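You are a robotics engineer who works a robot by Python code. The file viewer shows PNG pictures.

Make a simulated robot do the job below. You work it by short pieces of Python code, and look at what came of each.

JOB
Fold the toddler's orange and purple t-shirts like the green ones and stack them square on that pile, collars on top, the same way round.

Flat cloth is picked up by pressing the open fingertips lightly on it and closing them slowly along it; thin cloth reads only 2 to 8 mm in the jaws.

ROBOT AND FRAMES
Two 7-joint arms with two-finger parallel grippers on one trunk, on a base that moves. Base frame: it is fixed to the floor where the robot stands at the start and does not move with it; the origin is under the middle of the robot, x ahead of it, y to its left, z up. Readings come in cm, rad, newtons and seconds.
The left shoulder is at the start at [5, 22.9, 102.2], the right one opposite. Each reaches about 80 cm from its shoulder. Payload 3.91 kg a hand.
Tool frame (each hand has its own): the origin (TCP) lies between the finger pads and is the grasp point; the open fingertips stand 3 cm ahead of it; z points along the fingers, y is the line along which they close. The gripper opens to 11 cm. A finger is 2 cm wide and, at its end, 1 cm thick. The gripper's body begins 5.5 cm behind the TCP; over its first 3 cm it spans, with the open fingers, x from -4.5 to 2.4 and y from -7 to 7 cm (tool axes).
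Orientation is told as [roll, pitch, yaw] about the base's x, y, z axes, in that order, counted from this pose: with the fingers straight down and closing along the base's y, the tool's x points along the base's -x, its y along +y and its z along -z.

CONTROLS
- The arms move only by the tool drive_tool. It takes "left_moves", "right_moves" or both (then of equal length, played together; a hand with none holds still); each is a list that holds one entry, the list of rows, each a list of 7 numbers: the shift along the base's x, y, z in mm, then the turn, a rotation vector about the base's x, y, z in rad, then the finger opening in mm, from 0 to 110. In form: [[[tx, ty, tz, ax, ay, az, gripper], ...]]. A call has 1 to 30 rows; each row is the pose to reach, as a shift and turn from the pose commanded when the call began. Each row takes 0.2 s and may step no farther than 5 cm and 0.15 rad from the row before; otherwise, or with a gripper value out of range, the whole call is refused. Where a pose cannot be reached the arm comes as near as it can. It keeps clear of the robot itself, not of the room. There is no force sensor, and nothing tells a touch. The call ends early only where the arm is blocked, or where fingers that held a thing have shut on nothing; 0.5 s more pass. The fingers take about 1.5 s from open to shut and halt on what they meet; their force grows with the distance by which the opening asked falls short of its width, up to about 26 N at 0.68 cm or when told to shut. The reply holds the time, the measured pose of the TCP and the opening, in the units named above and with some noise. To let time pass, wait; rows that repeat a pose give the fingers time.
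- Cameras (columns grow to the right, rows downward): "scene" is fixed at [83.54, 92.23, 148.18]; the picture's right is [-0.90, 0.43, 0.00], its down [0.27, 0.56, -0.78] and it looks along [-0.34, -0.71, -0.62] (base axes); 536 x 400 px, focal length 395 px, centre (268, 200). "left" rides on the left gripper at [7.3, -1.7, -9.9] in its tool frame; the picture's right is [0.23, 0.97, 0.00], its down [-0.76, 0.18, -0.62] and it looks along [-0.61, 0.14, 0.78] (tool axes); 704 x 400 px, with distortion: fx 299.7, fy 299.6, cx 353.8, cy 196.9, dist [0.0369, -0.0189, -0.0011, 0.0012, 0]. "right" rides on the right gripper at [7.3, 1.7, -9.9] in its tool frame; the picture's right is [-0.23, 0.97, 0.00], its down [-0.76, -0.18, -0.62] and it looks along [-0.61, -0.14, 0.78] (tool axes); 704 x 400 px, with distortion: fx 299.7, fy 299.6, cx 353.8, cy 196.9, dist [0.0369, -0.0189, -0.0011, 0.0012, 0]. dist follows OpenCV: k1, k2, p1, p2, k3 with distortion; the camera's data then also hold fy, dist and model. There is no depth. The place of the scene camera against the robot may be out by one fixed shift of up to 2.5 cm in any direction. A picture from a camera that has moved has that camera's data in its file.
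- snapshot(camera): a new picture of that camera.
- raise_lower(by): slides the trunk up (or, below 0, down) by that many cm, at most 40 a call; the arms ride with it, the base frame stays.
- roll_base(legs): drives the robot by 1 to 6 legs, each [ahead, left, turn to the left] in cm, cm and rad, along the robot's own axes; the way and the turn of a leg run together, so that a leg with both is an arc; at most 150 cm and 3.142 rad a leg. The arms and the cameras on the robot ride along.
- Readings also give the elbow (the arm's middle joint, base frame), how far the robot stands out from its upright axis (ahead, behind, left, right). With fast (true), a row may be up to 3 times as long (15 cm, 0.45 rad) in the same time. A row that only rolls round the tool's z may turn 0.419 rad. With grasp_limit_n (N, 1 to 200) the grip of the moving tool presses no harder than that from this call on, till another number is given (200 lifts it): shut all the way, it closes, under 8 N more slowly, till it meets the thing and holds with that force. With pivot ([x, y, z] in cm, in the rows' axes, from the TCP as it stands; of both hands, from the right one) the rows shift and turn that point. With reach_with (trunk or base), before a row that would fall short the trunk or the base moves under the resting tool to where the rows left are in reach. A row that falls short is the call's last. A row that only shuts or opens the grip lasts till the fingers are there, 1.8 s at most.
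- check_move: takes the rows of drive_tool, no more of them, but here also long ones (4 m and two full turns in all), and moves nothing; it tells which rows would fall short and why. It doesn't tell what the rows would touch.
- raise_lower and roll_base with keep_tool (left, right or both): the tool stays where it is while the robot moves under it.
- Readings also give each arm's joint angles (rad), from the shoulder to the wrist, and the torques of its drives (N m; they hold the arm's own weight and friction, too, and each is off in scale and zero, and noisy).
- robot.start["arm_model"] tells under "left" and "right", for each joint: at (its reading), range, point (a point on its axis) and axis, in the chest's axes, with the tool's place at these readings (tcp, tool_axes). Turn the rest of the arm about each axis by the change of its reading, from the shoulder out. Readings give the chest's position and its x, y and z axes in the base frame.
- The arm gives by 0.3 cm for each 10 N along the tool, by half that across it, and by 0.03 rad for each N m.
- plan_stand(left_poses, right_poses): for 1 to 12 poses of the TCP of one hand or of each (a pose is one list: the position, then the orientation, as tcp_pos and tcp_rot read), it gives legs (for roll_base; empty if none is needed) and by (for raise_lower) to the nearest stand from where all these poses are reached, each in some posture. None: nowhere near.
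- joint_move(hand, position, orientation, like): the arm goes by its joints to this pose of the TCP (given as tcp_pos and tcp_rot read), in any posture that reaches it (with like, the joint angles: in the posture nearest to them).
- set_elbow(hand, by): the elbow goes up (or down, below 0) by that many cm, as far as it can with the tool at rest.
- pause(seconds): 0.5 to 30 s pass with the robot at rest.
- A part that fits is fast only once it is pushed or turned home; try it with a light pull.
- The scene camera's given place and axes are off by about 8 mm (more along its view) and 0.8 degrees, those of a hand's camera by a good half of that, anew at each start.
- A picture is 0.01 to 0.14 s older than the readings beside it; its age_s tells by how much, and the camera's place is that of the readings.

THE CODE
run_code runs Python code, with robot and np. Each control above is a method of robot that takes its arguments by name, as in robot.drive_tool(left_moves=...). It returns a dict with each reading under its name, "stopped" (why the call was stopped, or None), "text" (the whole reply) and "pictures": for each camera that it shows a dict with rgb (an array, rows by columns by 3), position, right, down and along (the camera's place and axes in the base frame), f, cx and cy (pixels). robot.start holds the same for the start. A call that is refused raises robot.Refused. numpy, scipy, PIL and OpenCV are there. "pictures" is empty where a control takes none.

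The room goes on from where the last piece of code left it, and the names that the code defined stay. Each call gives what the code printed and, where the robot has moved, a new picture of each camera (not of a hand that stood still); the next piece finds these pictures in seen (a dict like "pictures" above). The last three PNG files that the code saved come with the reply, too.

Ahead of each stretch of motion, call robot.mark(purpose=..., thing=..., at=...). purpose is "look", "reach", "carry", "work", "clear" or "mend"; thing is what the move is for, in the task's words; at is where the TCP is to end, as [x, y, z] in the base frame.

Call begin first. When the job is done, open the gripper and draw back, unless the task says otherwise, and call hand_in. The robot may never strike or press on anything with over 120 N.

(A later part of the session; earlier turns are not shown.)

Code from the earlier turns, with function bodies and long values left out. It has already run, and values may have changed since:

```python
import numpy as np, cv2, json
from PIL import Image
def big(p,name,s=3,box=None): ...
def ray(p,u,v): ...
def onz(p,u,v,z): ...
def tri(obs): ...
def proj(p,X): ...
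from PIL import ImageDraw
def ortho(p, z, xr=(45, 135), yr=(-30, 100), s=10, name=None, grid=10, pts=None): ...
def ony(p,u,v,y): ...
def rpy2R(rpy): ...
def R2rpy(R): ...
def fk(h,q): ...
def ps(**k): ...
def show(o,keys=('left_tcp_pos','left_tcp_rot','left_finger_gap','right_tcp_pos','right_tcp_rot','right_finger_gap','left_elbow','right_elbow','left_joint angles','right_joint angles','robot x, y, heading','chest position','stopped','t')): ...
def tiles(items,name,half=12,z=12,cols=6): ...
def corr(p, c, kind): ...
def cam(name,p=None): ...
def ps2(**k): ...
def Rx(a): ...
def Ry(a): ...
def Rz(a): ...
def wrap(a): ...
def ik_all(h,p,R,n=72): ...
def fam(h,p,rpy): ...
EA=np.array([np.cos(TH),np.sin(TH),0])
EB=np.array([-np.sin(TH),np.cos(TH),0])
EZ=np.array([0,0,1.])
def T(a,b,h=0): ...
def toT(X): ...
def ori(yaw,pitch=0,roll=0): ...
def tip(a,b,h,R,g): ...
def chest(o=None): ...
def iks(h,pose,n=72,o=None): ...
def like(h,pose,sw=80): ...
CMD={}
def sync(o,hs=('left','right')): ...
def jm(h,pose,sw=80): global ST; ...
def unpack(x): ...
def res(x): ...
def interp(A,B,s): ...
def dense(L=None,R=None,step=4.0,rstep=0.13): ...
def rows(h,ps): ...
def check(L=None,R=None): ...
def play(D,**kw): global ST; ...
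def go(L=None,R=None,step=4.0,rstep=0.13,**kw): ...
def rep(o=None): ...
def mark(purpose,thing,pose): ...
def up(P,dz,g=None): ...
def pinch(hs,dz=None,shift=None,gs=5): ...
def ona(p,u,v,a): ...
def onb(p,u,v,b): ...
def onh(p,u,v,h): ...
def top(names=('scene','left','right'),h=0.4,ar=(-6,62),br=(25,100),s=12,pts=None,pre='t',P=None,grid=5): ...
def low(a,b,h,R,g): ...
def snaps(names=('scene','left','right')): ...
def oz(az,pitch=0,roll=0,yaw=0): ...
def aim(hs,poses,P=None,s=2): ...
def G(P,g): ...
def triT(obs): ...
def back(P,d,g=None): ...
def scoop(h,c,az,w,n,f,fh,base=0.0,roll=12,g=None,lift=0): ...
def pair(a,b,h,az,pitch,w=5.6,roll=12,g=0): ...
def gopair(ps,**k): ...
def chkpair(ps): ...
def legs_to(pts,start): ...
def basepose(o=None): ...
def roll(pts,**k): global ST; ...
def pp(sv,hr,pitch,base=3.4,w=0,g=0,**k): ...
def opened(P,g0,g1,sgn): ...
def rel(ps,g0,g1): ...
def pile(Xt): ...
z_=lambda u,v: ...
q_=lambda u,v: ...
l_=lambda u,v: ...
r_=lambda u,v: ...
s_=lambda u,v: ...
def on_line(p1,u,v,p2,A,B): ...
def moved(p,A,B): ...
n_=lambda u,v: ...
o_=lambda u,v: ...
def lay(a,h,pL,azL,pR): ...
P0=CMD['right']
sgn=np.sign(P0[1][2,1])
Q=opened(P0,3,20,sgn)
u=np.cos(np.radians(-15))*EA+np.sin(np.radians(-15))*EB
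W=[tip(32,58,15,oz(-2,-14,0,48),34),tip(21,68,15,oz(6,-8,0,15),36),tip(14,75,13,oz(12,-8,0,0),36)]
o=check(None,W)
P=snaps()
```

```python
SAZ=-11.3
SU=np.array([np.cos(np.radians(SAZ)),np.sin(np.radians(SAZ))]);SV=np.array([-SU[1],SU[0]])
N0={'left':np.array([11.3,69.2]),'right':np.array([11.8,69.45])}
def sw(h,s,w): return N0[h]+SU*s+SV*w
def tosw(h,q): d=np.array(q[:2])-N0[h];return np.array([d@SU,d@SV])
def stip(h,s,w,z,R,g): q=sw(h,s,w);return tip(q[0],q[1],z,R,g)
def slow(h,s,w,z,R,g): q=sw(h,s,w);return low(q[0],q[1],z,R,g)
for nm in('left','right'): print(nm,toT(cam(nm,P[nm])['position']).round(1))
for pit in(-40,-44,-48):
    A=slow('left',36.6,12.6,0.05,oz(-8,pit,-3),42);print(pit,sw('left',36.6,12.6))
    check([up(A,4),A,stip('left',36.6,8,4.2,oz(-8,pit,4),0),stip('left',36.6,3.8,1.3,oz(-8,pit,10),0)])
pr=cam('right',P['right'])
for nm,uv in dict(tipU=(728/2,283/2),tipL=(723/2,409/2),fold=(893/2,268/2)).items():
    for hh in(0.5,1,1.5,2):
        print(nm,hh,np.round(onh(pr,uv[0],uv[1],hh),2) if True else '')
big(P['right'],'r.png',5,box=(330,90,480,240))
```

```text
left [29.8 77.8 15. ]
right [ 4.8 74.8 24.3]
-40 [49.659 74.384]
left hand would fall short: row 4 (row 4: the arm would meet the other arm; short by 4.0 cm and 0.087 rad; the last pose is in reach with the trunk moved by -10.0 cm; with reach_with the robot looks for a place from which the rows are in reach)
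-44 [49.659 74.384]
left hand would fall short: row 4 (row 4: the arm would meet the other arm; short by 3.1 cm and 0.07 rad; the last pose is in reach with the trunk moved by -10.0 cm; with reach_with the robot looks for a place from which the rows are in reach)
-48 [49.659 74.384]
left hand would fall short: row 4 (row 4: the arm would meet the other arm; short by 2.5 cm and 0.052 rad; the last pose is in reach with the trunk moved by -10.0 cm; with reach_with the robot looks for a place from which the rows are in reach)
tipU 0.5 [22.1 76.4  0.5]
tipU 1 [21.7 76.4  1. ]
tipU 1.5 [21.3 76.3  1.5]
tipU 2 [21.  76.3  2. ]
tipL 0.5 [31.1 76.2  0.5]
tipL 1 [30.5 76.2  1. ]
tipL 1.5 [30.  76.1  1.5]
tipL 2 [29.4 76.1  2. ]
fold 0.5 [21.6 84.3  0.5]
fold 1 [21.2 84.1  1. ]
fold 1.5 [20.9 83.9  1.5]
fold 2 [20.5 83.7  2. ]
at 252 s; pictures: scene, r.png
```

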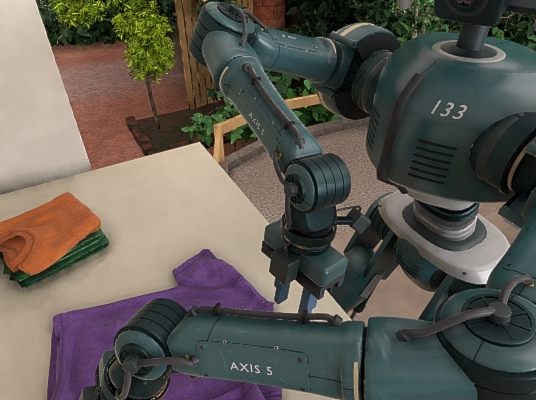

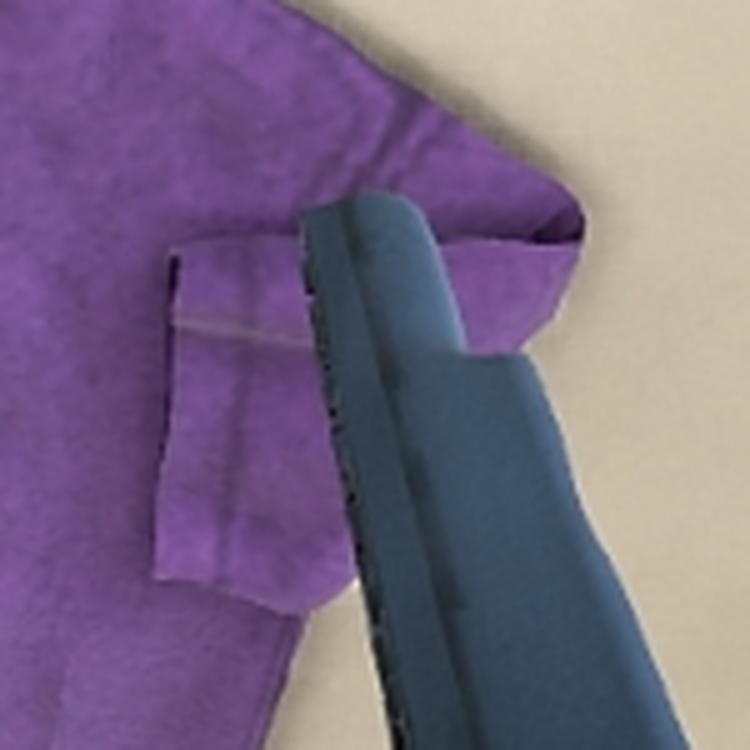

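```python
GL=slow('left',36.4,12.6,0.05,oz(-8,-42,-3),44)
GR=low(22.9,77.3,0.78,oz(6,-32,3),38)
def leftfold(GLc,GRc,sL,sR):
    WL=[up(GLc,0.6),stip('left',sL,8.6,4.2,oz(-8,-42,4),0),stip('left',sL,6.0,3.0,oz(-8,-42,7),0),stip('left',sL,3.8,1.3,oz(-8,-42,10),0)]
    WR=[stip('right',sR-0.6,9.8,5.5,oz(12,-38,3),0),stip('right',sR-0.3,8.0,11.5,oz(16,-42,5),0),stip('right',sR,2.2,7.2,oz(10,-42,10),0),stip('right',sR+0.2,-3.6,1.6,oz(4,-42,16),0)]
    return WL,WR
WL,WR=leftfold(G(GL,0),G(GR,0),36.4,10.5)
AL=[tip(46,76.5,6.5,oz(-8,-36,-2),44),up(GL,4)];AR=[tip(18.5,76.5,8,oz(9,-22,1),38),up(GR,3.2)]
o=check(AL+[GL]+WL,AR+[GR]+WR)
if 'every row' in o['text']:
    mark('reach','left edge of the purple t-shirt',GR)
    go(AL,AR,step=3.5)
    P=aim(['left','right'],[GL,GR])
    top(['left'],P=P,h=0.5,ar=(35,60),br=(58,88),s=28)
rep()
```

```text
every row is in reach
left tip [49.54 74.52  4.82] err [0.06 0.09 0.01] [ 0.002 -0.003  0.003] gap 4.4 elb [11. 94. 28.] q [ 1.45  0.2  -1.77  0.86  1.14 -0.7   0.82] tq [16.58, 0.11, 4.52, -0.5, -0.36, 0.57, 0.0]
right tip [22.89 77.39  4.61] err [-0.02  0.1   0.02] [-0.001  0.001 -0.001] gap 3.62 elb [10. 50. 39.] q [ 1.83 -0.15 -2.13  1.6   1.18 -1.    1.88] tq [12.11, 2.11, 5.08, -1.58, -0.55, -0.03, 0.01]
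t 253.5 chest [27.79, 50.26, 118.59] None
at 253 s; pictures: scene, right, left, aim_left.png, aim_right.png, tleft.png
```

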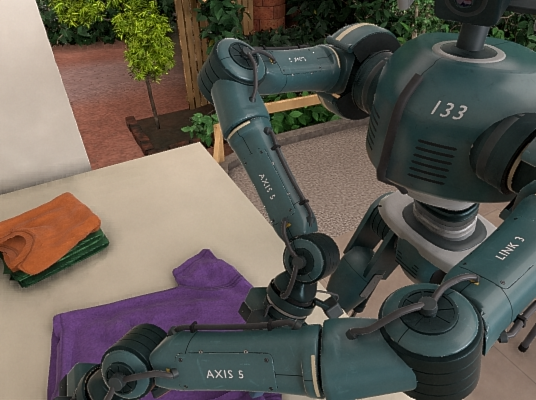

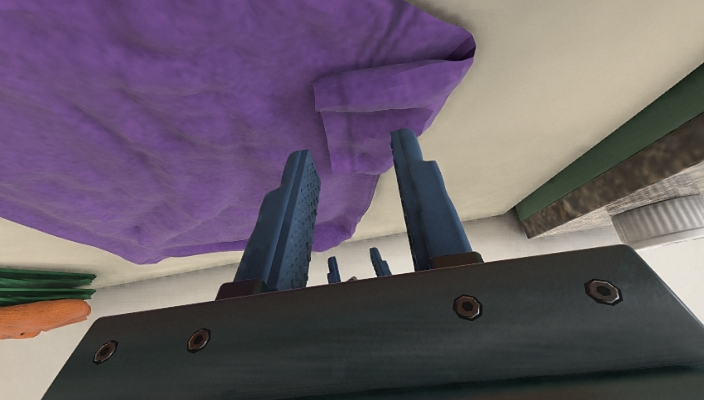

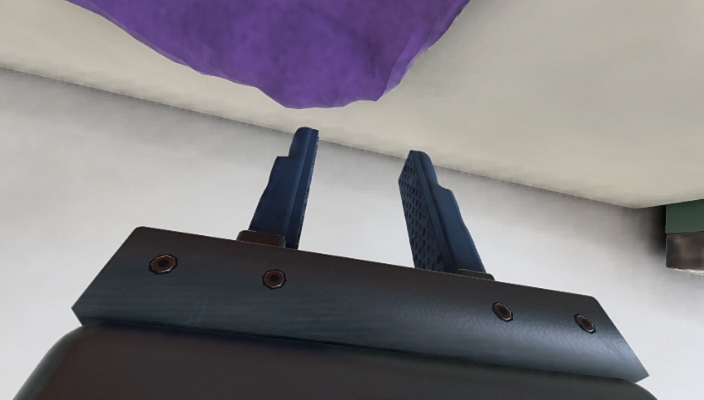

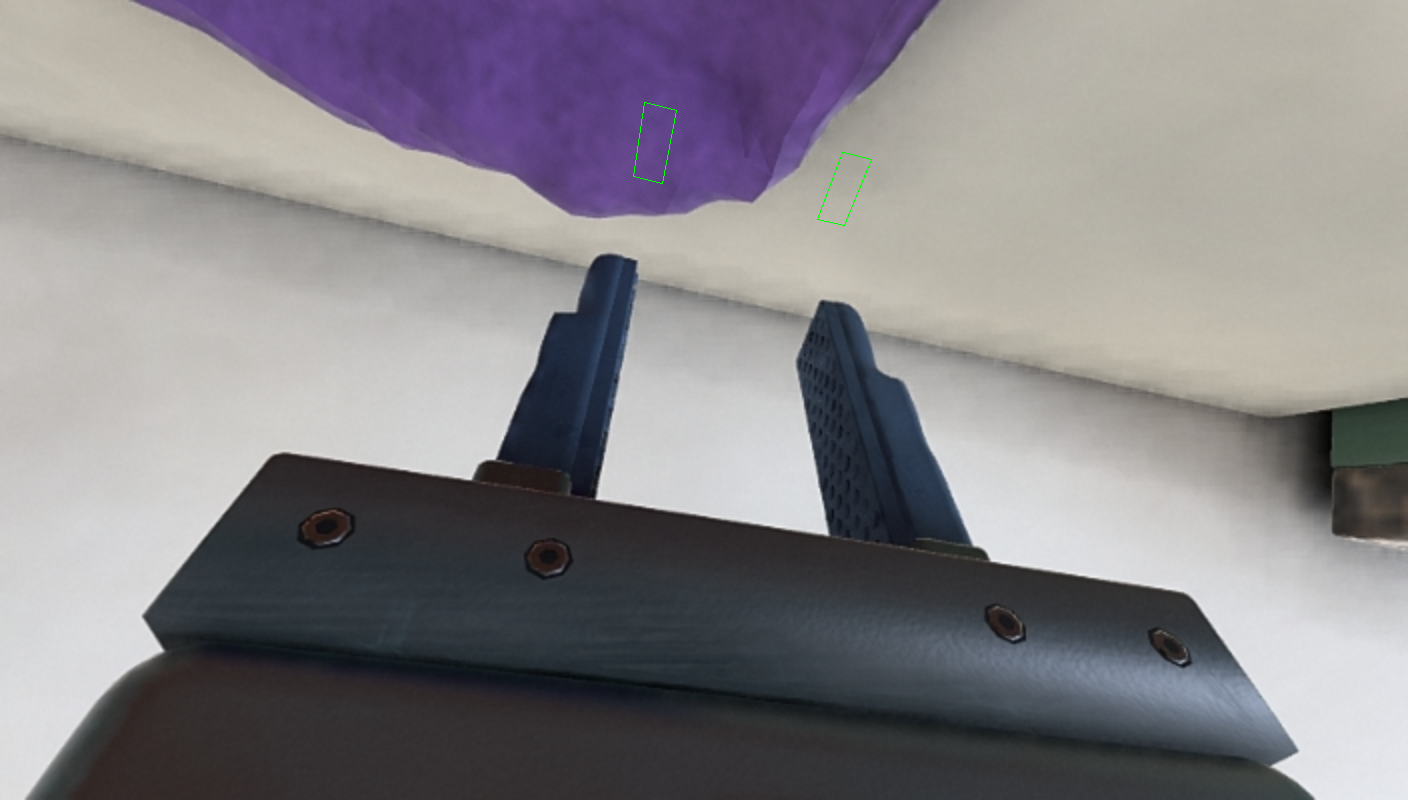

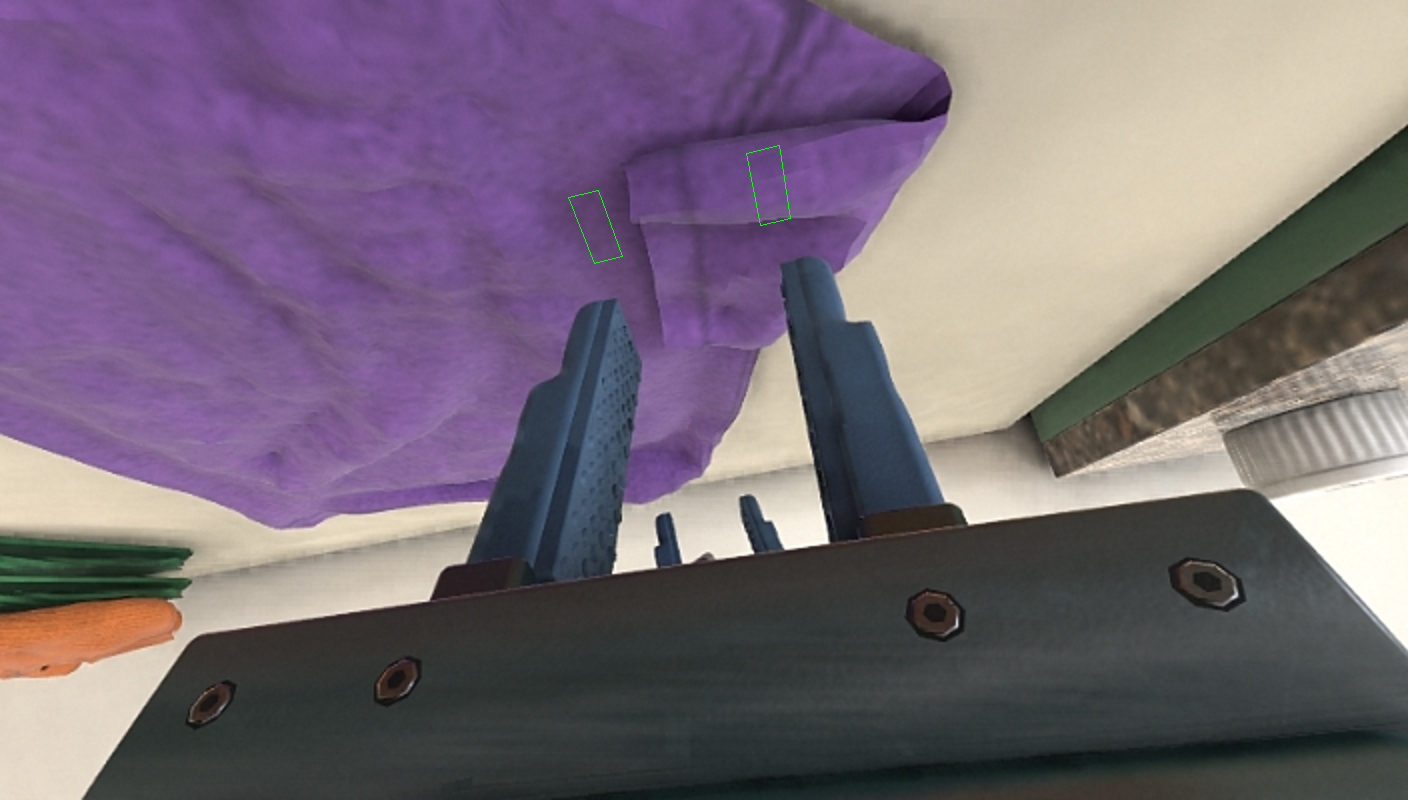

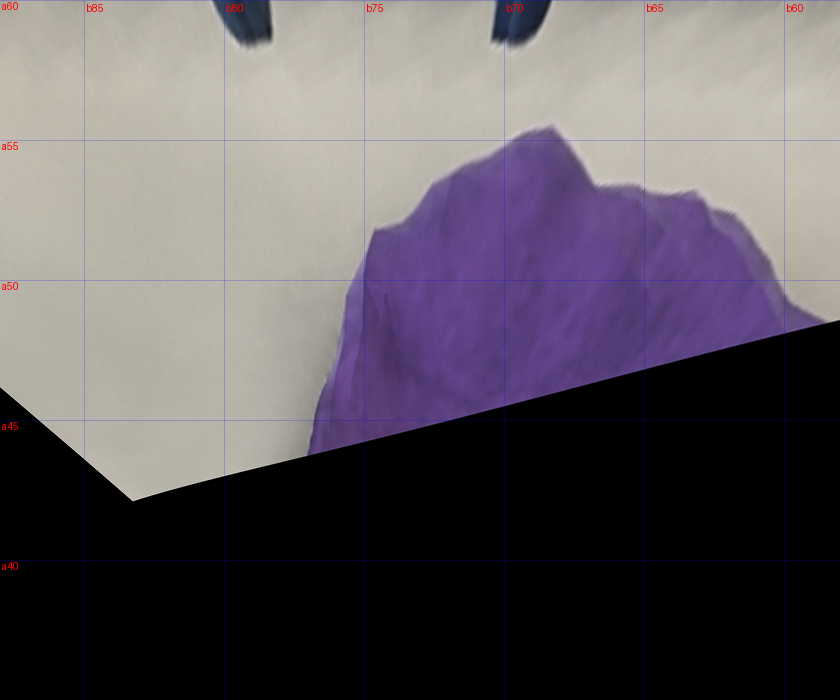

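```python
pl=cam('left',P['left']);pr=cam('right',P['right'])
print(toT(pl['position']),toT(pr['position']))
from PIL import ImageEnhance
def zoom(p,name,box,s,gain=1.0,pts=None,pc=None):
    im=Image.fromarray(p['rgb']).crop(box).resize(((box[2]-box[0])*s,(box[3]-box[1])*s),Image.LANCZOS)
    im=ImageEnhance.Brightness(im).enhance(gain);d=ImageDraw.Draw(im)
    for X,lab in (pts or []):
        u,v=proj(pc,T(*X));x=(u+.5-box[0])*s;y=(v+.5-box[1])*s;d.ellipse([x-2,y-2,x+2,y+2],fill=(0,255,0));d.text((x+3,y+3),lab,fill=(0,255,0))
    im.save(name)
pts=[]
for nm,uv in dict(c=(376,101),pk=(295,108),n=(257,87),m=(203,74)).items():
    for hh in(0.5,2,3.5):
        X=onh(pl,uv[0],uv[1],hh);print(nm,np.round(X,1));pts.append((X,nm+str(hh)))
zoom(P['right'],'r.png',(290,195,400,275),10,1.3,pts,pr)
zoom(P['left'],'l.png',(180,0,480,150),4,1.6)
```

```text
[34.779 74.649  9.562] [10.074 77.414 11.335]
c [51.8 74.7  0.5]
c [49.  74.7  2. ]
c [46.2 74.7  3.5]
pk [55.3 69.   0.5]
pk [51.9 70.   2. ]
pk [48.5 70.9  3.5]
n [53.3 66.8  0.5]
n [50.3 68.1  2. ]
n [47.2 69.4  3.5]
m [53.2 63.3  0.5]
m [50.1 65.2  2. ]
m [47.1 67.   3.5]
at 253 s; pictures: r.png, l.png
```

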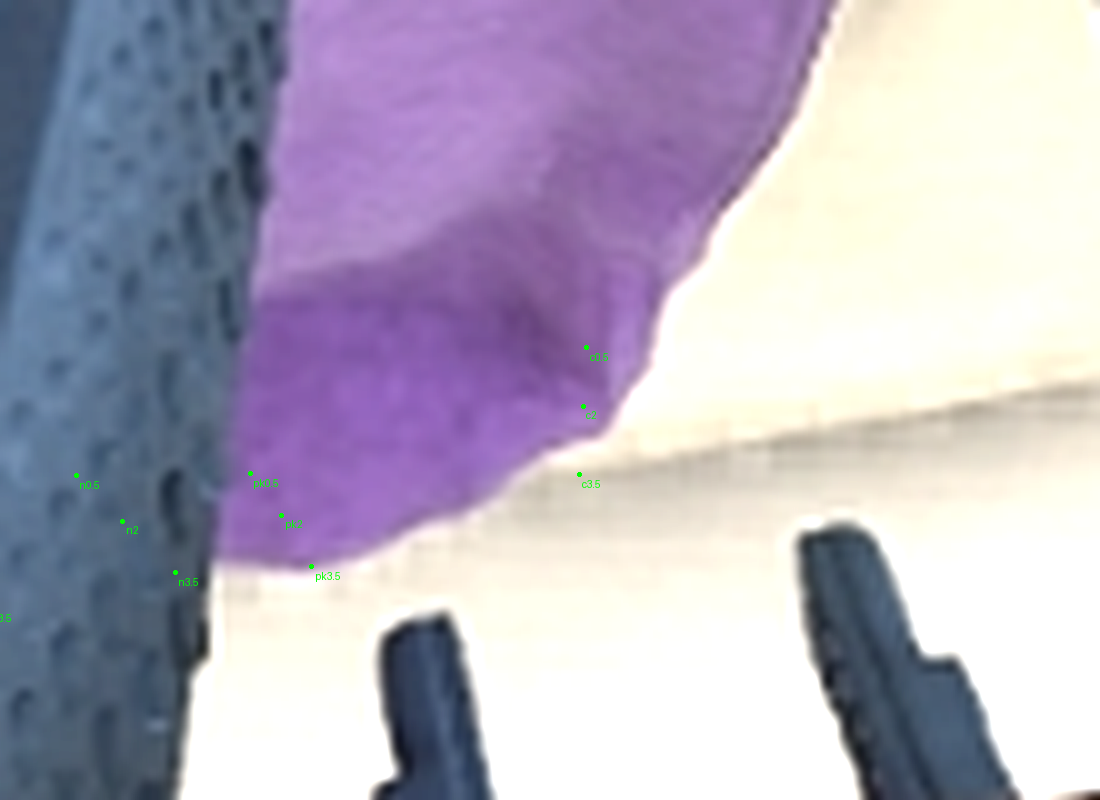

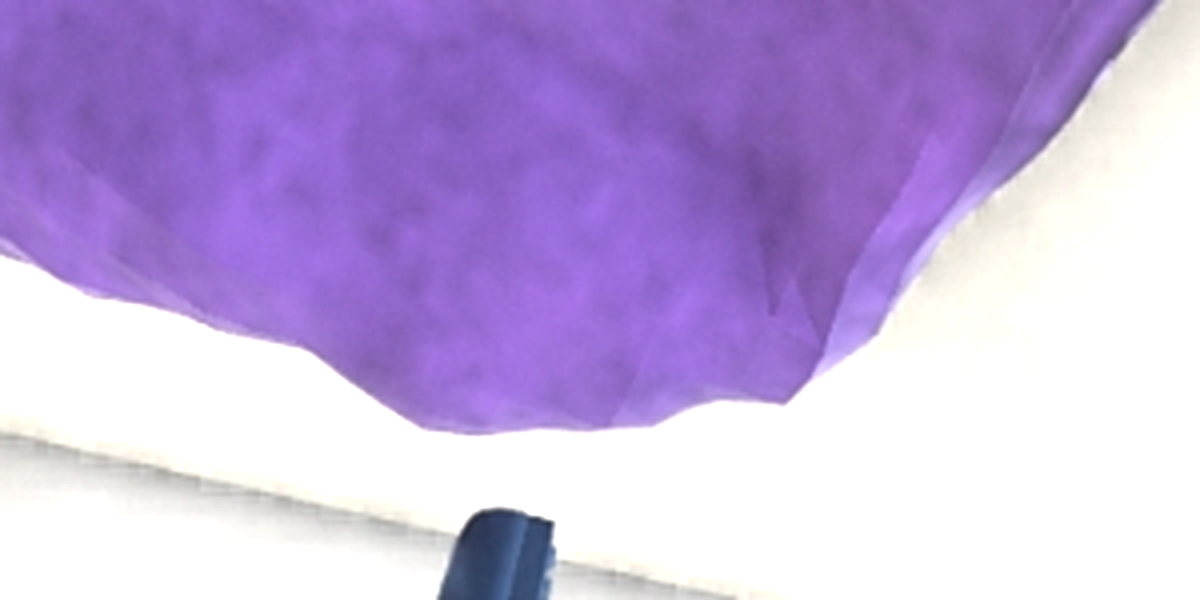

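```python
RL=oz(-8,-42,-3)
WL=[low(45.0,75.3,3.9,RL,44),low(44.2,75.4,1.3,RL,44),low(46.5,75.0,0.6,RL,44),low(49.6,74.5,0.45,RL,44)]
GR=low(23.0,77.4,0.78,oz(6,-32,3),38)
WR=[up(GR,3.0),up(GR,2.2),up(GR,1.2),up(GR,0.3)]
o=check(WL,WR)
if 'every row' in o['text']:
    mark('reach','left hem corner of the purple t-shirt',WL[-1])
    go(WL,WR,step=[4,3,2.5,1.8])
P=snaps();rep()
big(P['left'],'l.png',2);big(P['right'],'r.png',2)
top(['left'],P=P,h=0.5,ar=(35,60),br=(58,88),s=28)
```

```text
every row is in reach
left tip [49.61 74.63  1.18] err [-0.    0.12 -0.03] [ 0.002 -0.001  0.003] gap 4.43 elb [11. 92. 27.] q [ 1.39  0.16 -1.81  0.77  1.15 -0.63  0.81] tq [16.64, -0.29, 4.3, -1.08, -0.33, 0.62, -0.01]
right tip [22.97 77.47  1.68] err [-0.03  0.07 -0.01] [-0.001  0.003 -0.001] gap 3.62 elb [11. 50. 36.] q [ 1.72 -0.14 -2.12  1.57  1.09 -1.03  1.88] tq [12.79, 0.47, 5.25, -0.94, -0.45, -0.16, -0.01]
t 255.2 chest [27.78, 50.28, 118.57] None
at 255 s; pictures: scene, right, left, l.png, r.png, tleft.png
```

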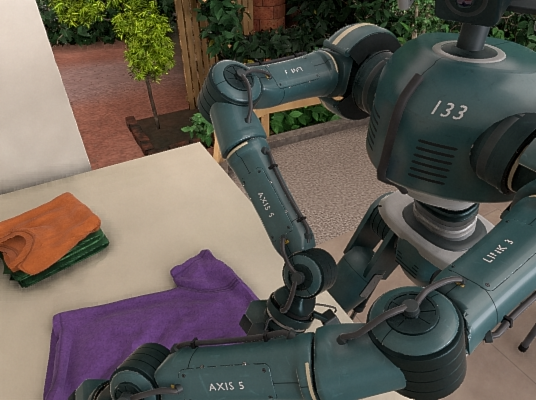

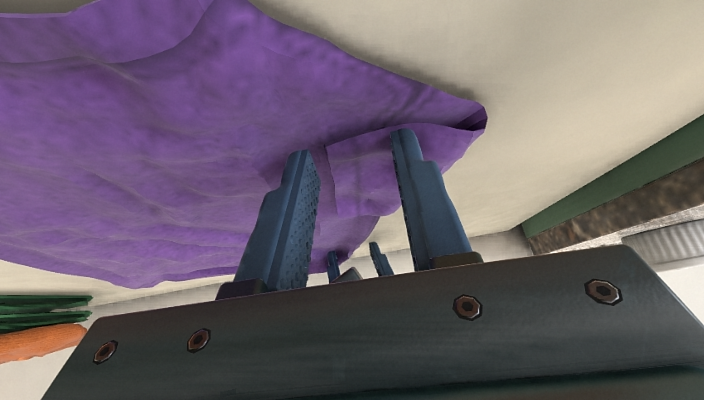

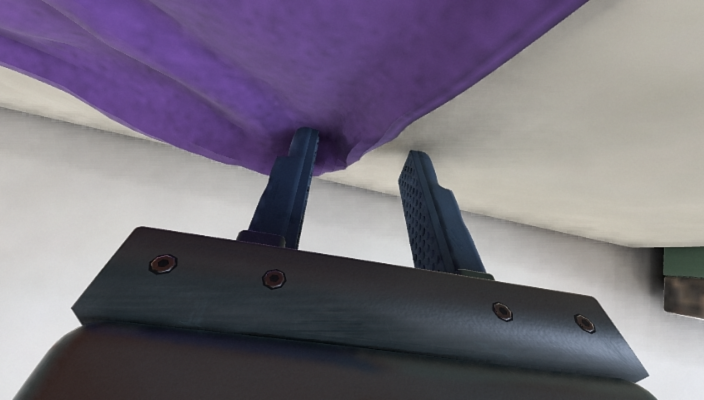

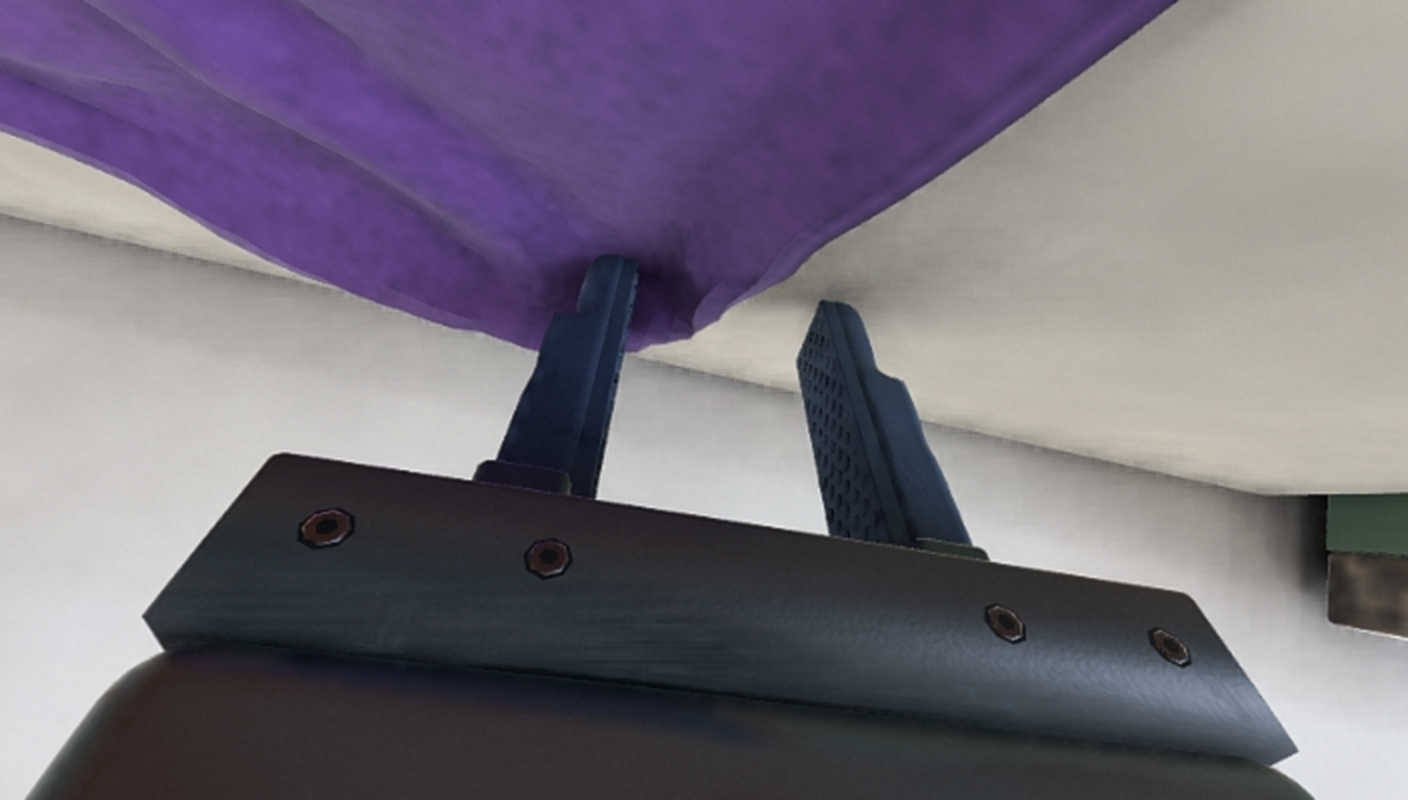

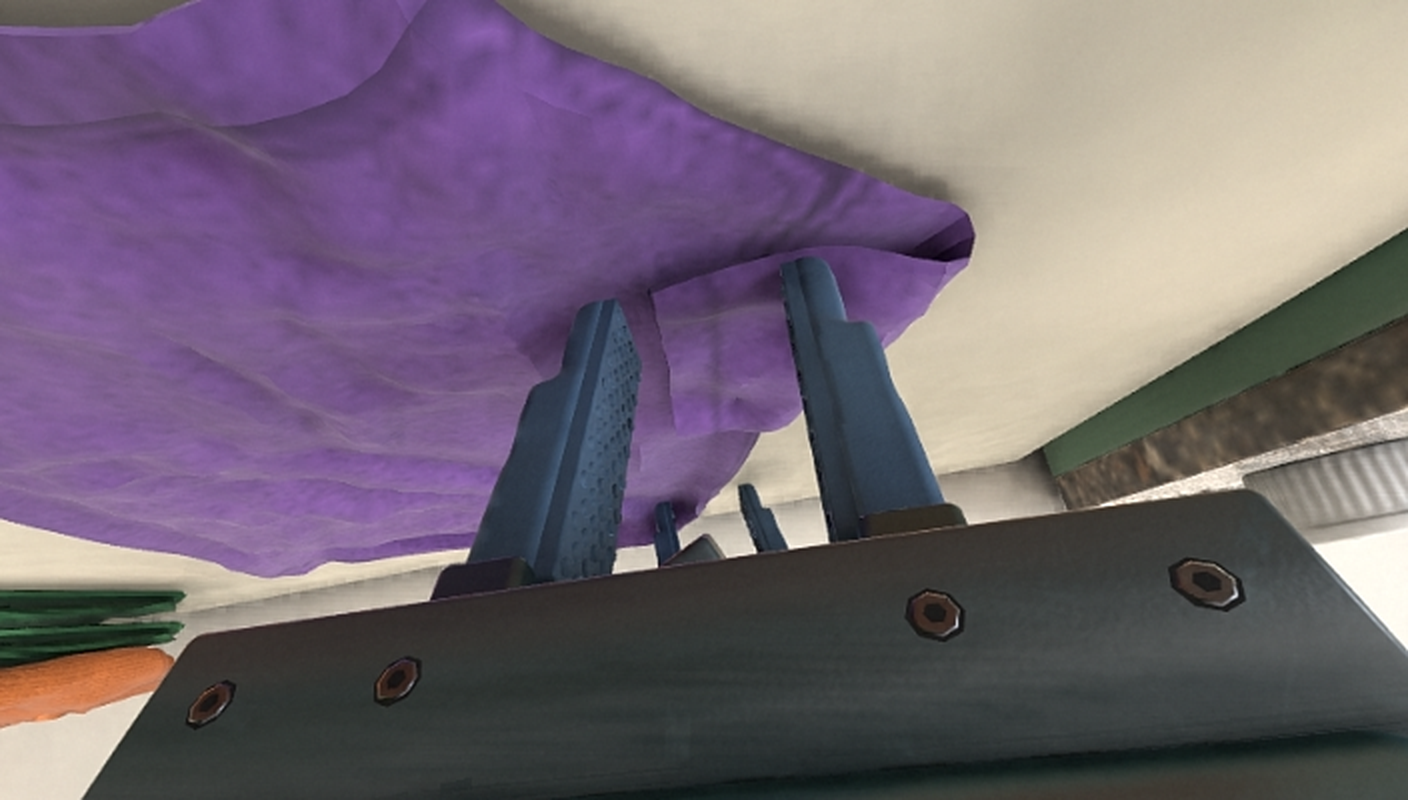

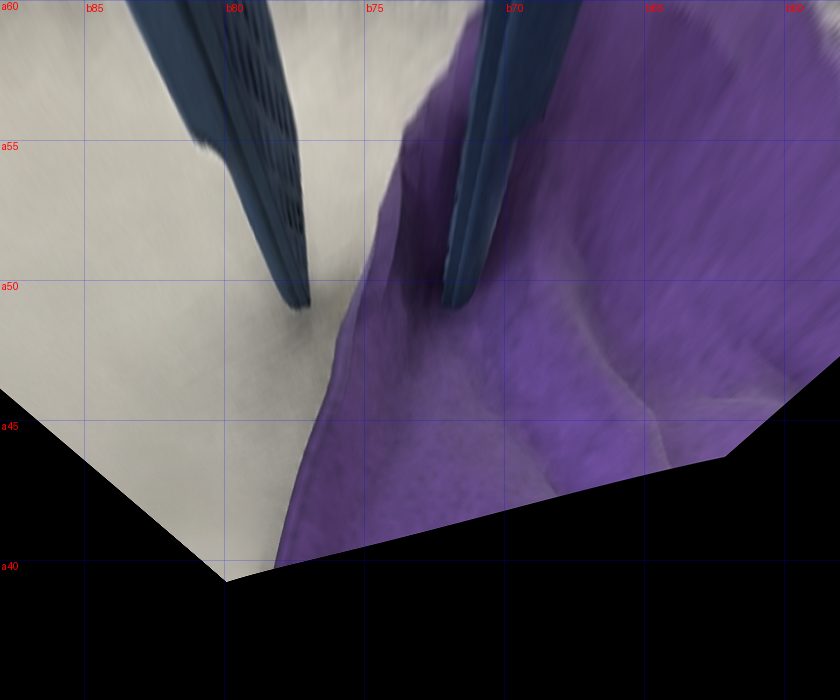

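```python
GL=low(49.7,74.5,0.05,RL,44);GR=low(23.6,77.5,0.72,oz(6,-32,3),38)
vv=SV[0]*EA+SV[1]*EB
mark('reach','left edge of the purple t-shirt',GL)
go([GL],[GR])
pinch(['left','right'],shift={'left':-vv*1.2,'right':EB*0.9})
rep()
WL,WR=leftfold(CMD['left'],CMD['right'],36.6,10.9)
pL=CMD['left'];L1=(pL[0]+EZ*1.0-vv*0.5,pL[1],0)
mark('work','left side of the purple t-shirt',WR[-1])
go([L1],[WR[0]],step=2.0)
P=snaps();rep()
big(P['left'],'l.png',2);big(P['right'],'r.png',2)
```

```text
left tip [49.6  73.56  0.98] err [0.1  0.24 0.16] [ 0.002 -0.006  0.002] gap 0.38 elb [11. 92. 26.] q [ 1.38  0.13 -1.81  0.75  1.13 -0.63  0.83] tq [14.4, -1.01, 3.31, -0.49, -0.01, 0.25, -0.05]
right tip [23.52 78.51  1.34] err [-0.09  0.11  0.01] [-0.001 -0.    -0.   ] gap 0.3 elb [11. 50. 35.] q [ 1.68 -0.16 -2.1   1.51  1.08 -1.04  1.85] tq [12.7, 1.28, 4.9, -1.1, -0.45, -0.05, 0.02]
t 258.1 chest [27.74, 50.3, 118.52] None
left tip [49.48 72.96  1.81] err [ 0.1   0.13 -0.  ] [ 0.    -0.003  0.001] gap 0.35 elb [11. 92. 27.] q [ 1.4   0.13 -1.8   0.77  1.13 -0.65  0.83] tq [16.96, 0.42, 4.15, -0.93, -0.26, 0.56, -0.08]
right tip [23.83 77.15  5.54] err [0.01 0.12 0.04] [-0.001  0.002 -0.004] gap 0.3 elb [11. 47. 38.] q [ 1.78 -0.07 -2.08  1.68  0.97 -1.04  1.87] tq [12.65, 1.03, 5.28, -1.27, -0.42, -0.22, 0.0]
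t 259.1 chest [27.79, 50.31, 118.51] None
at 259 s; pictures: scene, right, left, l.png, r.png
```

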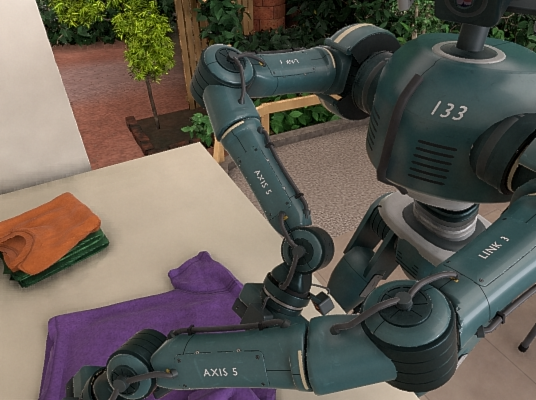

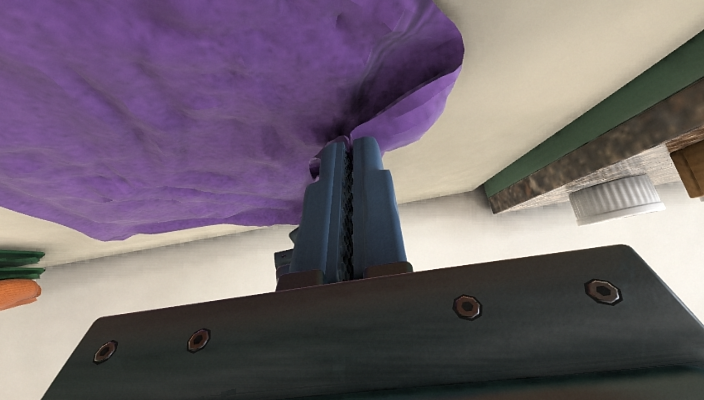

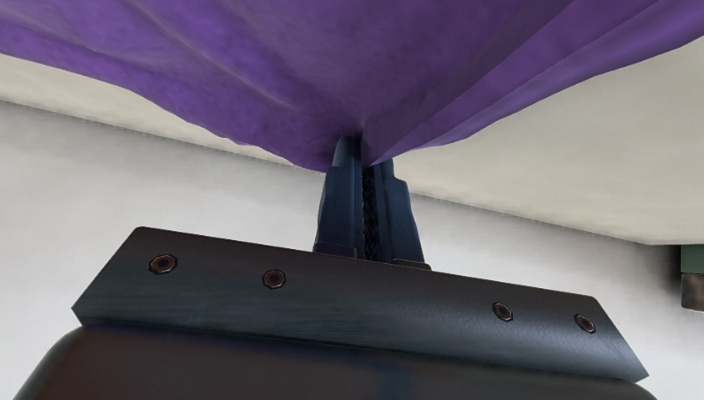

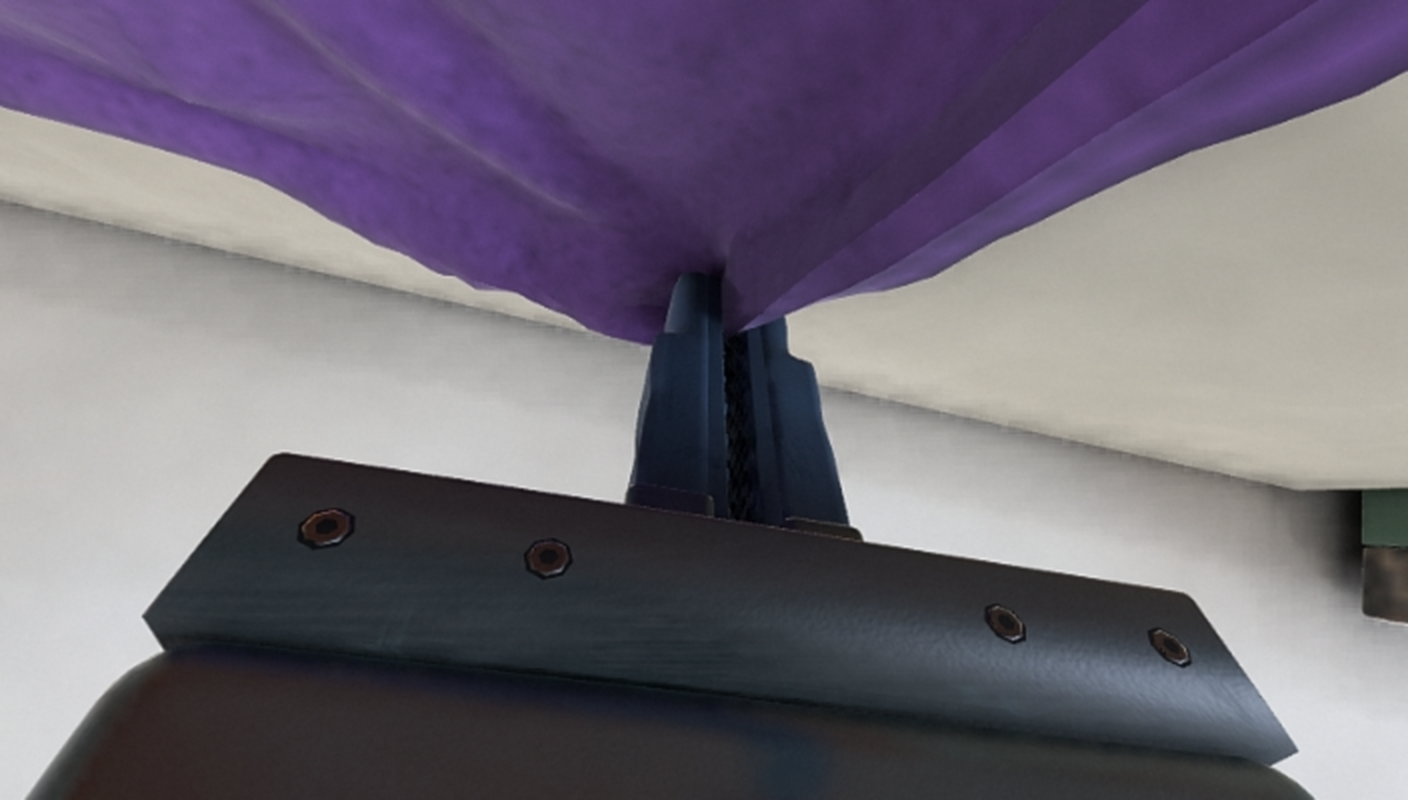

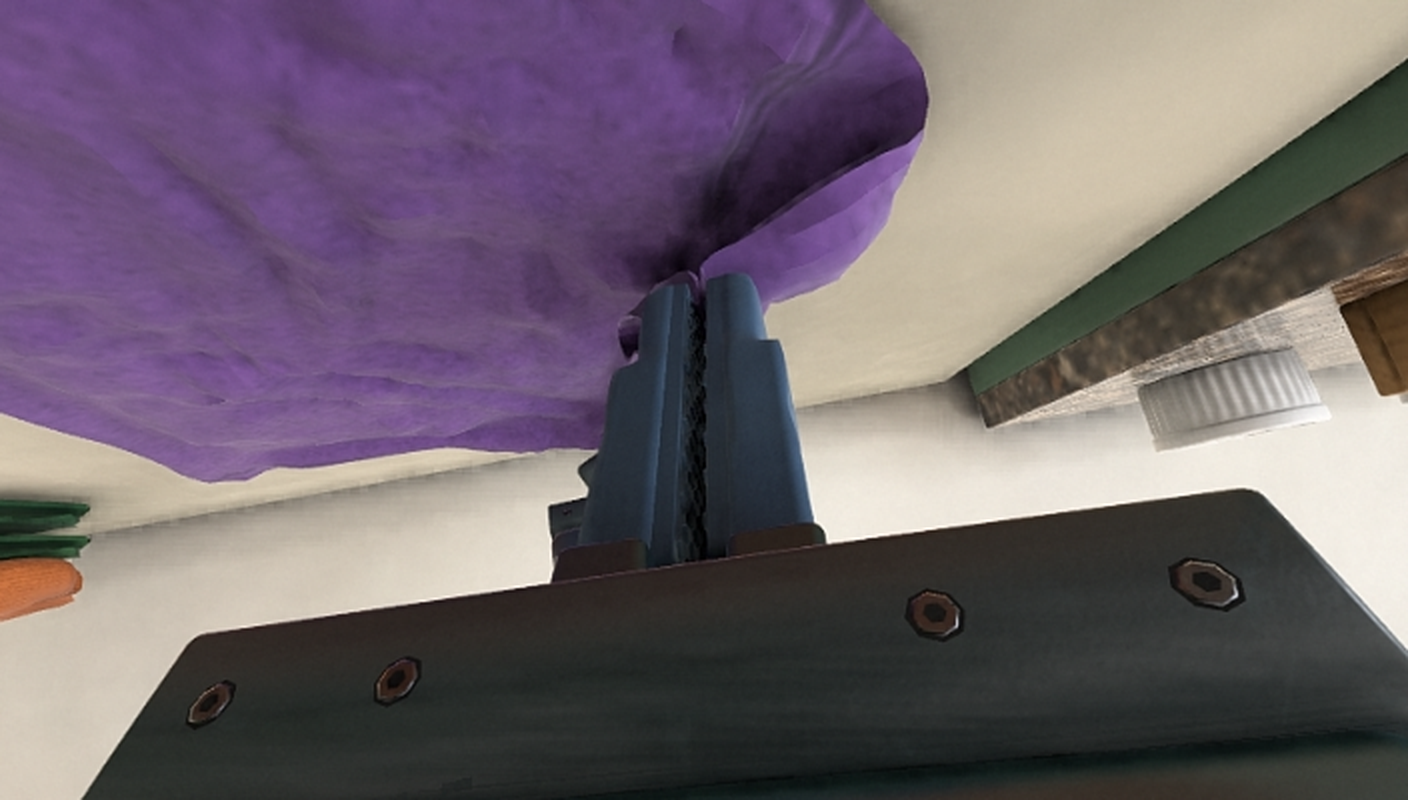

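```python
top(['scene'],P=P,h=0.5,ar=(5,56),br=(40,80),s=18,pts=[sw('left',s_,w_) for s_,w_ in((39.1,-14.2),(16.6,-14.2),(0,-4.8),(9.8,-22.7),(39,0))])
```

```text
at 259 s; pictures: tscene.png
```

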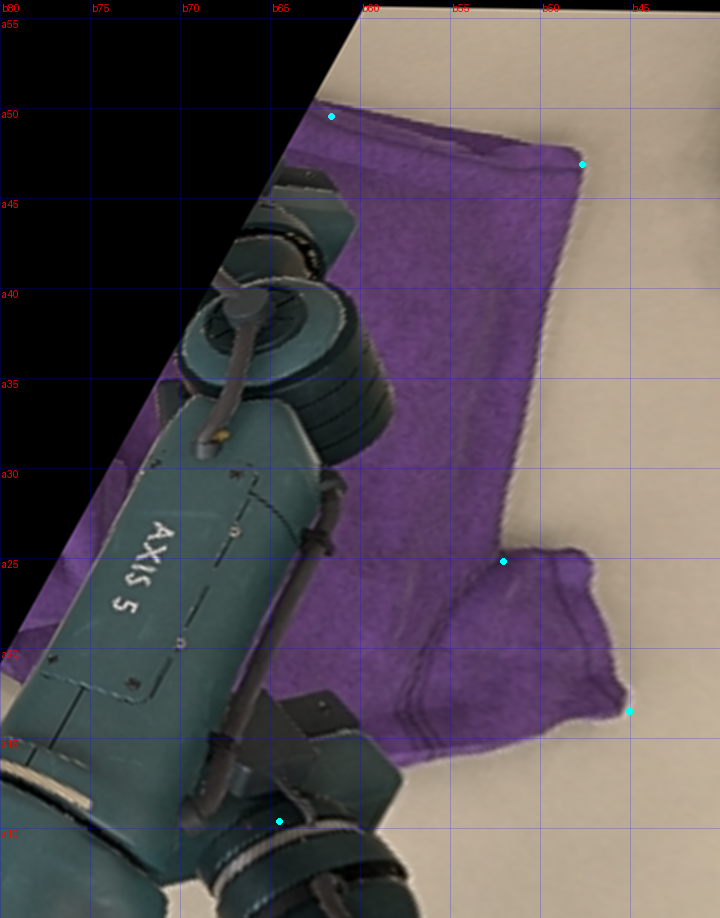

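```python
for h in N0: N0[h]=N0[h]+SU*0.8
print(tosw('left',toT(CMD['left'][0]+3*CMD['left'][1][:,2])),tosw('right',toT(CMD['right'][0]+3*CMD['right'][1][:,2])))
sL=35.9;sR=10.2
WL=[stip('left',sL,8.6,4.2,oz(-8,-42,4),0),stip('left',sL,6.0,3.0,oz(-8,-42,7),0),stip('left',sL,3.8,1.35,oz(-8,-42,10),0)]
WR=[stip('right',sR-0.3,8.0,10.8,oz(14,-42,5),0),stip('right',sR,2.5,6.9,oz(8,-42,10),0),stip('right',sR+0.1,-2.9,1.7,oz(2,-42,14),0)]
o=check(WL,WR)
if 'every row' in o['text']:
    mark('work','left side of the purple t-shirt',WR[-1])
    go(WL,WR,step=2.2)
P=snaps();rep()
big(P['left'],'l.png',2);big(P['right'],'r.png',2)
top(['scene'],P=P,h=0.5,ar=(5,56),br=(40,85),s=18,pts=[sw('left',s_,w_) for s_,w_ in((39.1,-14.2),(16.6,-14.2),(0,-4.8),(9.8,-22.7),(39,0),(5,8.1),(10,8.1),(15,8.1),(20,8.1))])
```

```text
[35.817 11.022] [9.5 9.8]
every row is in reach
left tip [48.09 65.78  1.42] err [0.05 0.06 0.06] [-0.005 -0.006 -0.001] gap 0.35 elb [10. 82. 26.] q [ 1.38 -0.17 -1.9   0.53  1.02 -0.8   0.89] tq [15.47, -0.59, 2.56, -1.09, -0.2, 0.25, -0.05]
right tip [22.06 64.49  1.73] err [-0.06  0.06  0.04] [ 0.001  0.001 -0.002] gap 0.3 elb [10. 35. 34.] q [ 1.67  0.32 -2.21  2.05  0.47 -1.1   2.3 ] tq [12.32, 0.11, 5.07, 0.78, -0.47, -0.22, -0.06]
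t 262.1 chest [27.77, 50.29, 118.57] None
at 262 s; pictures: scene, right, left, l.png, r.png, tscene.png
```

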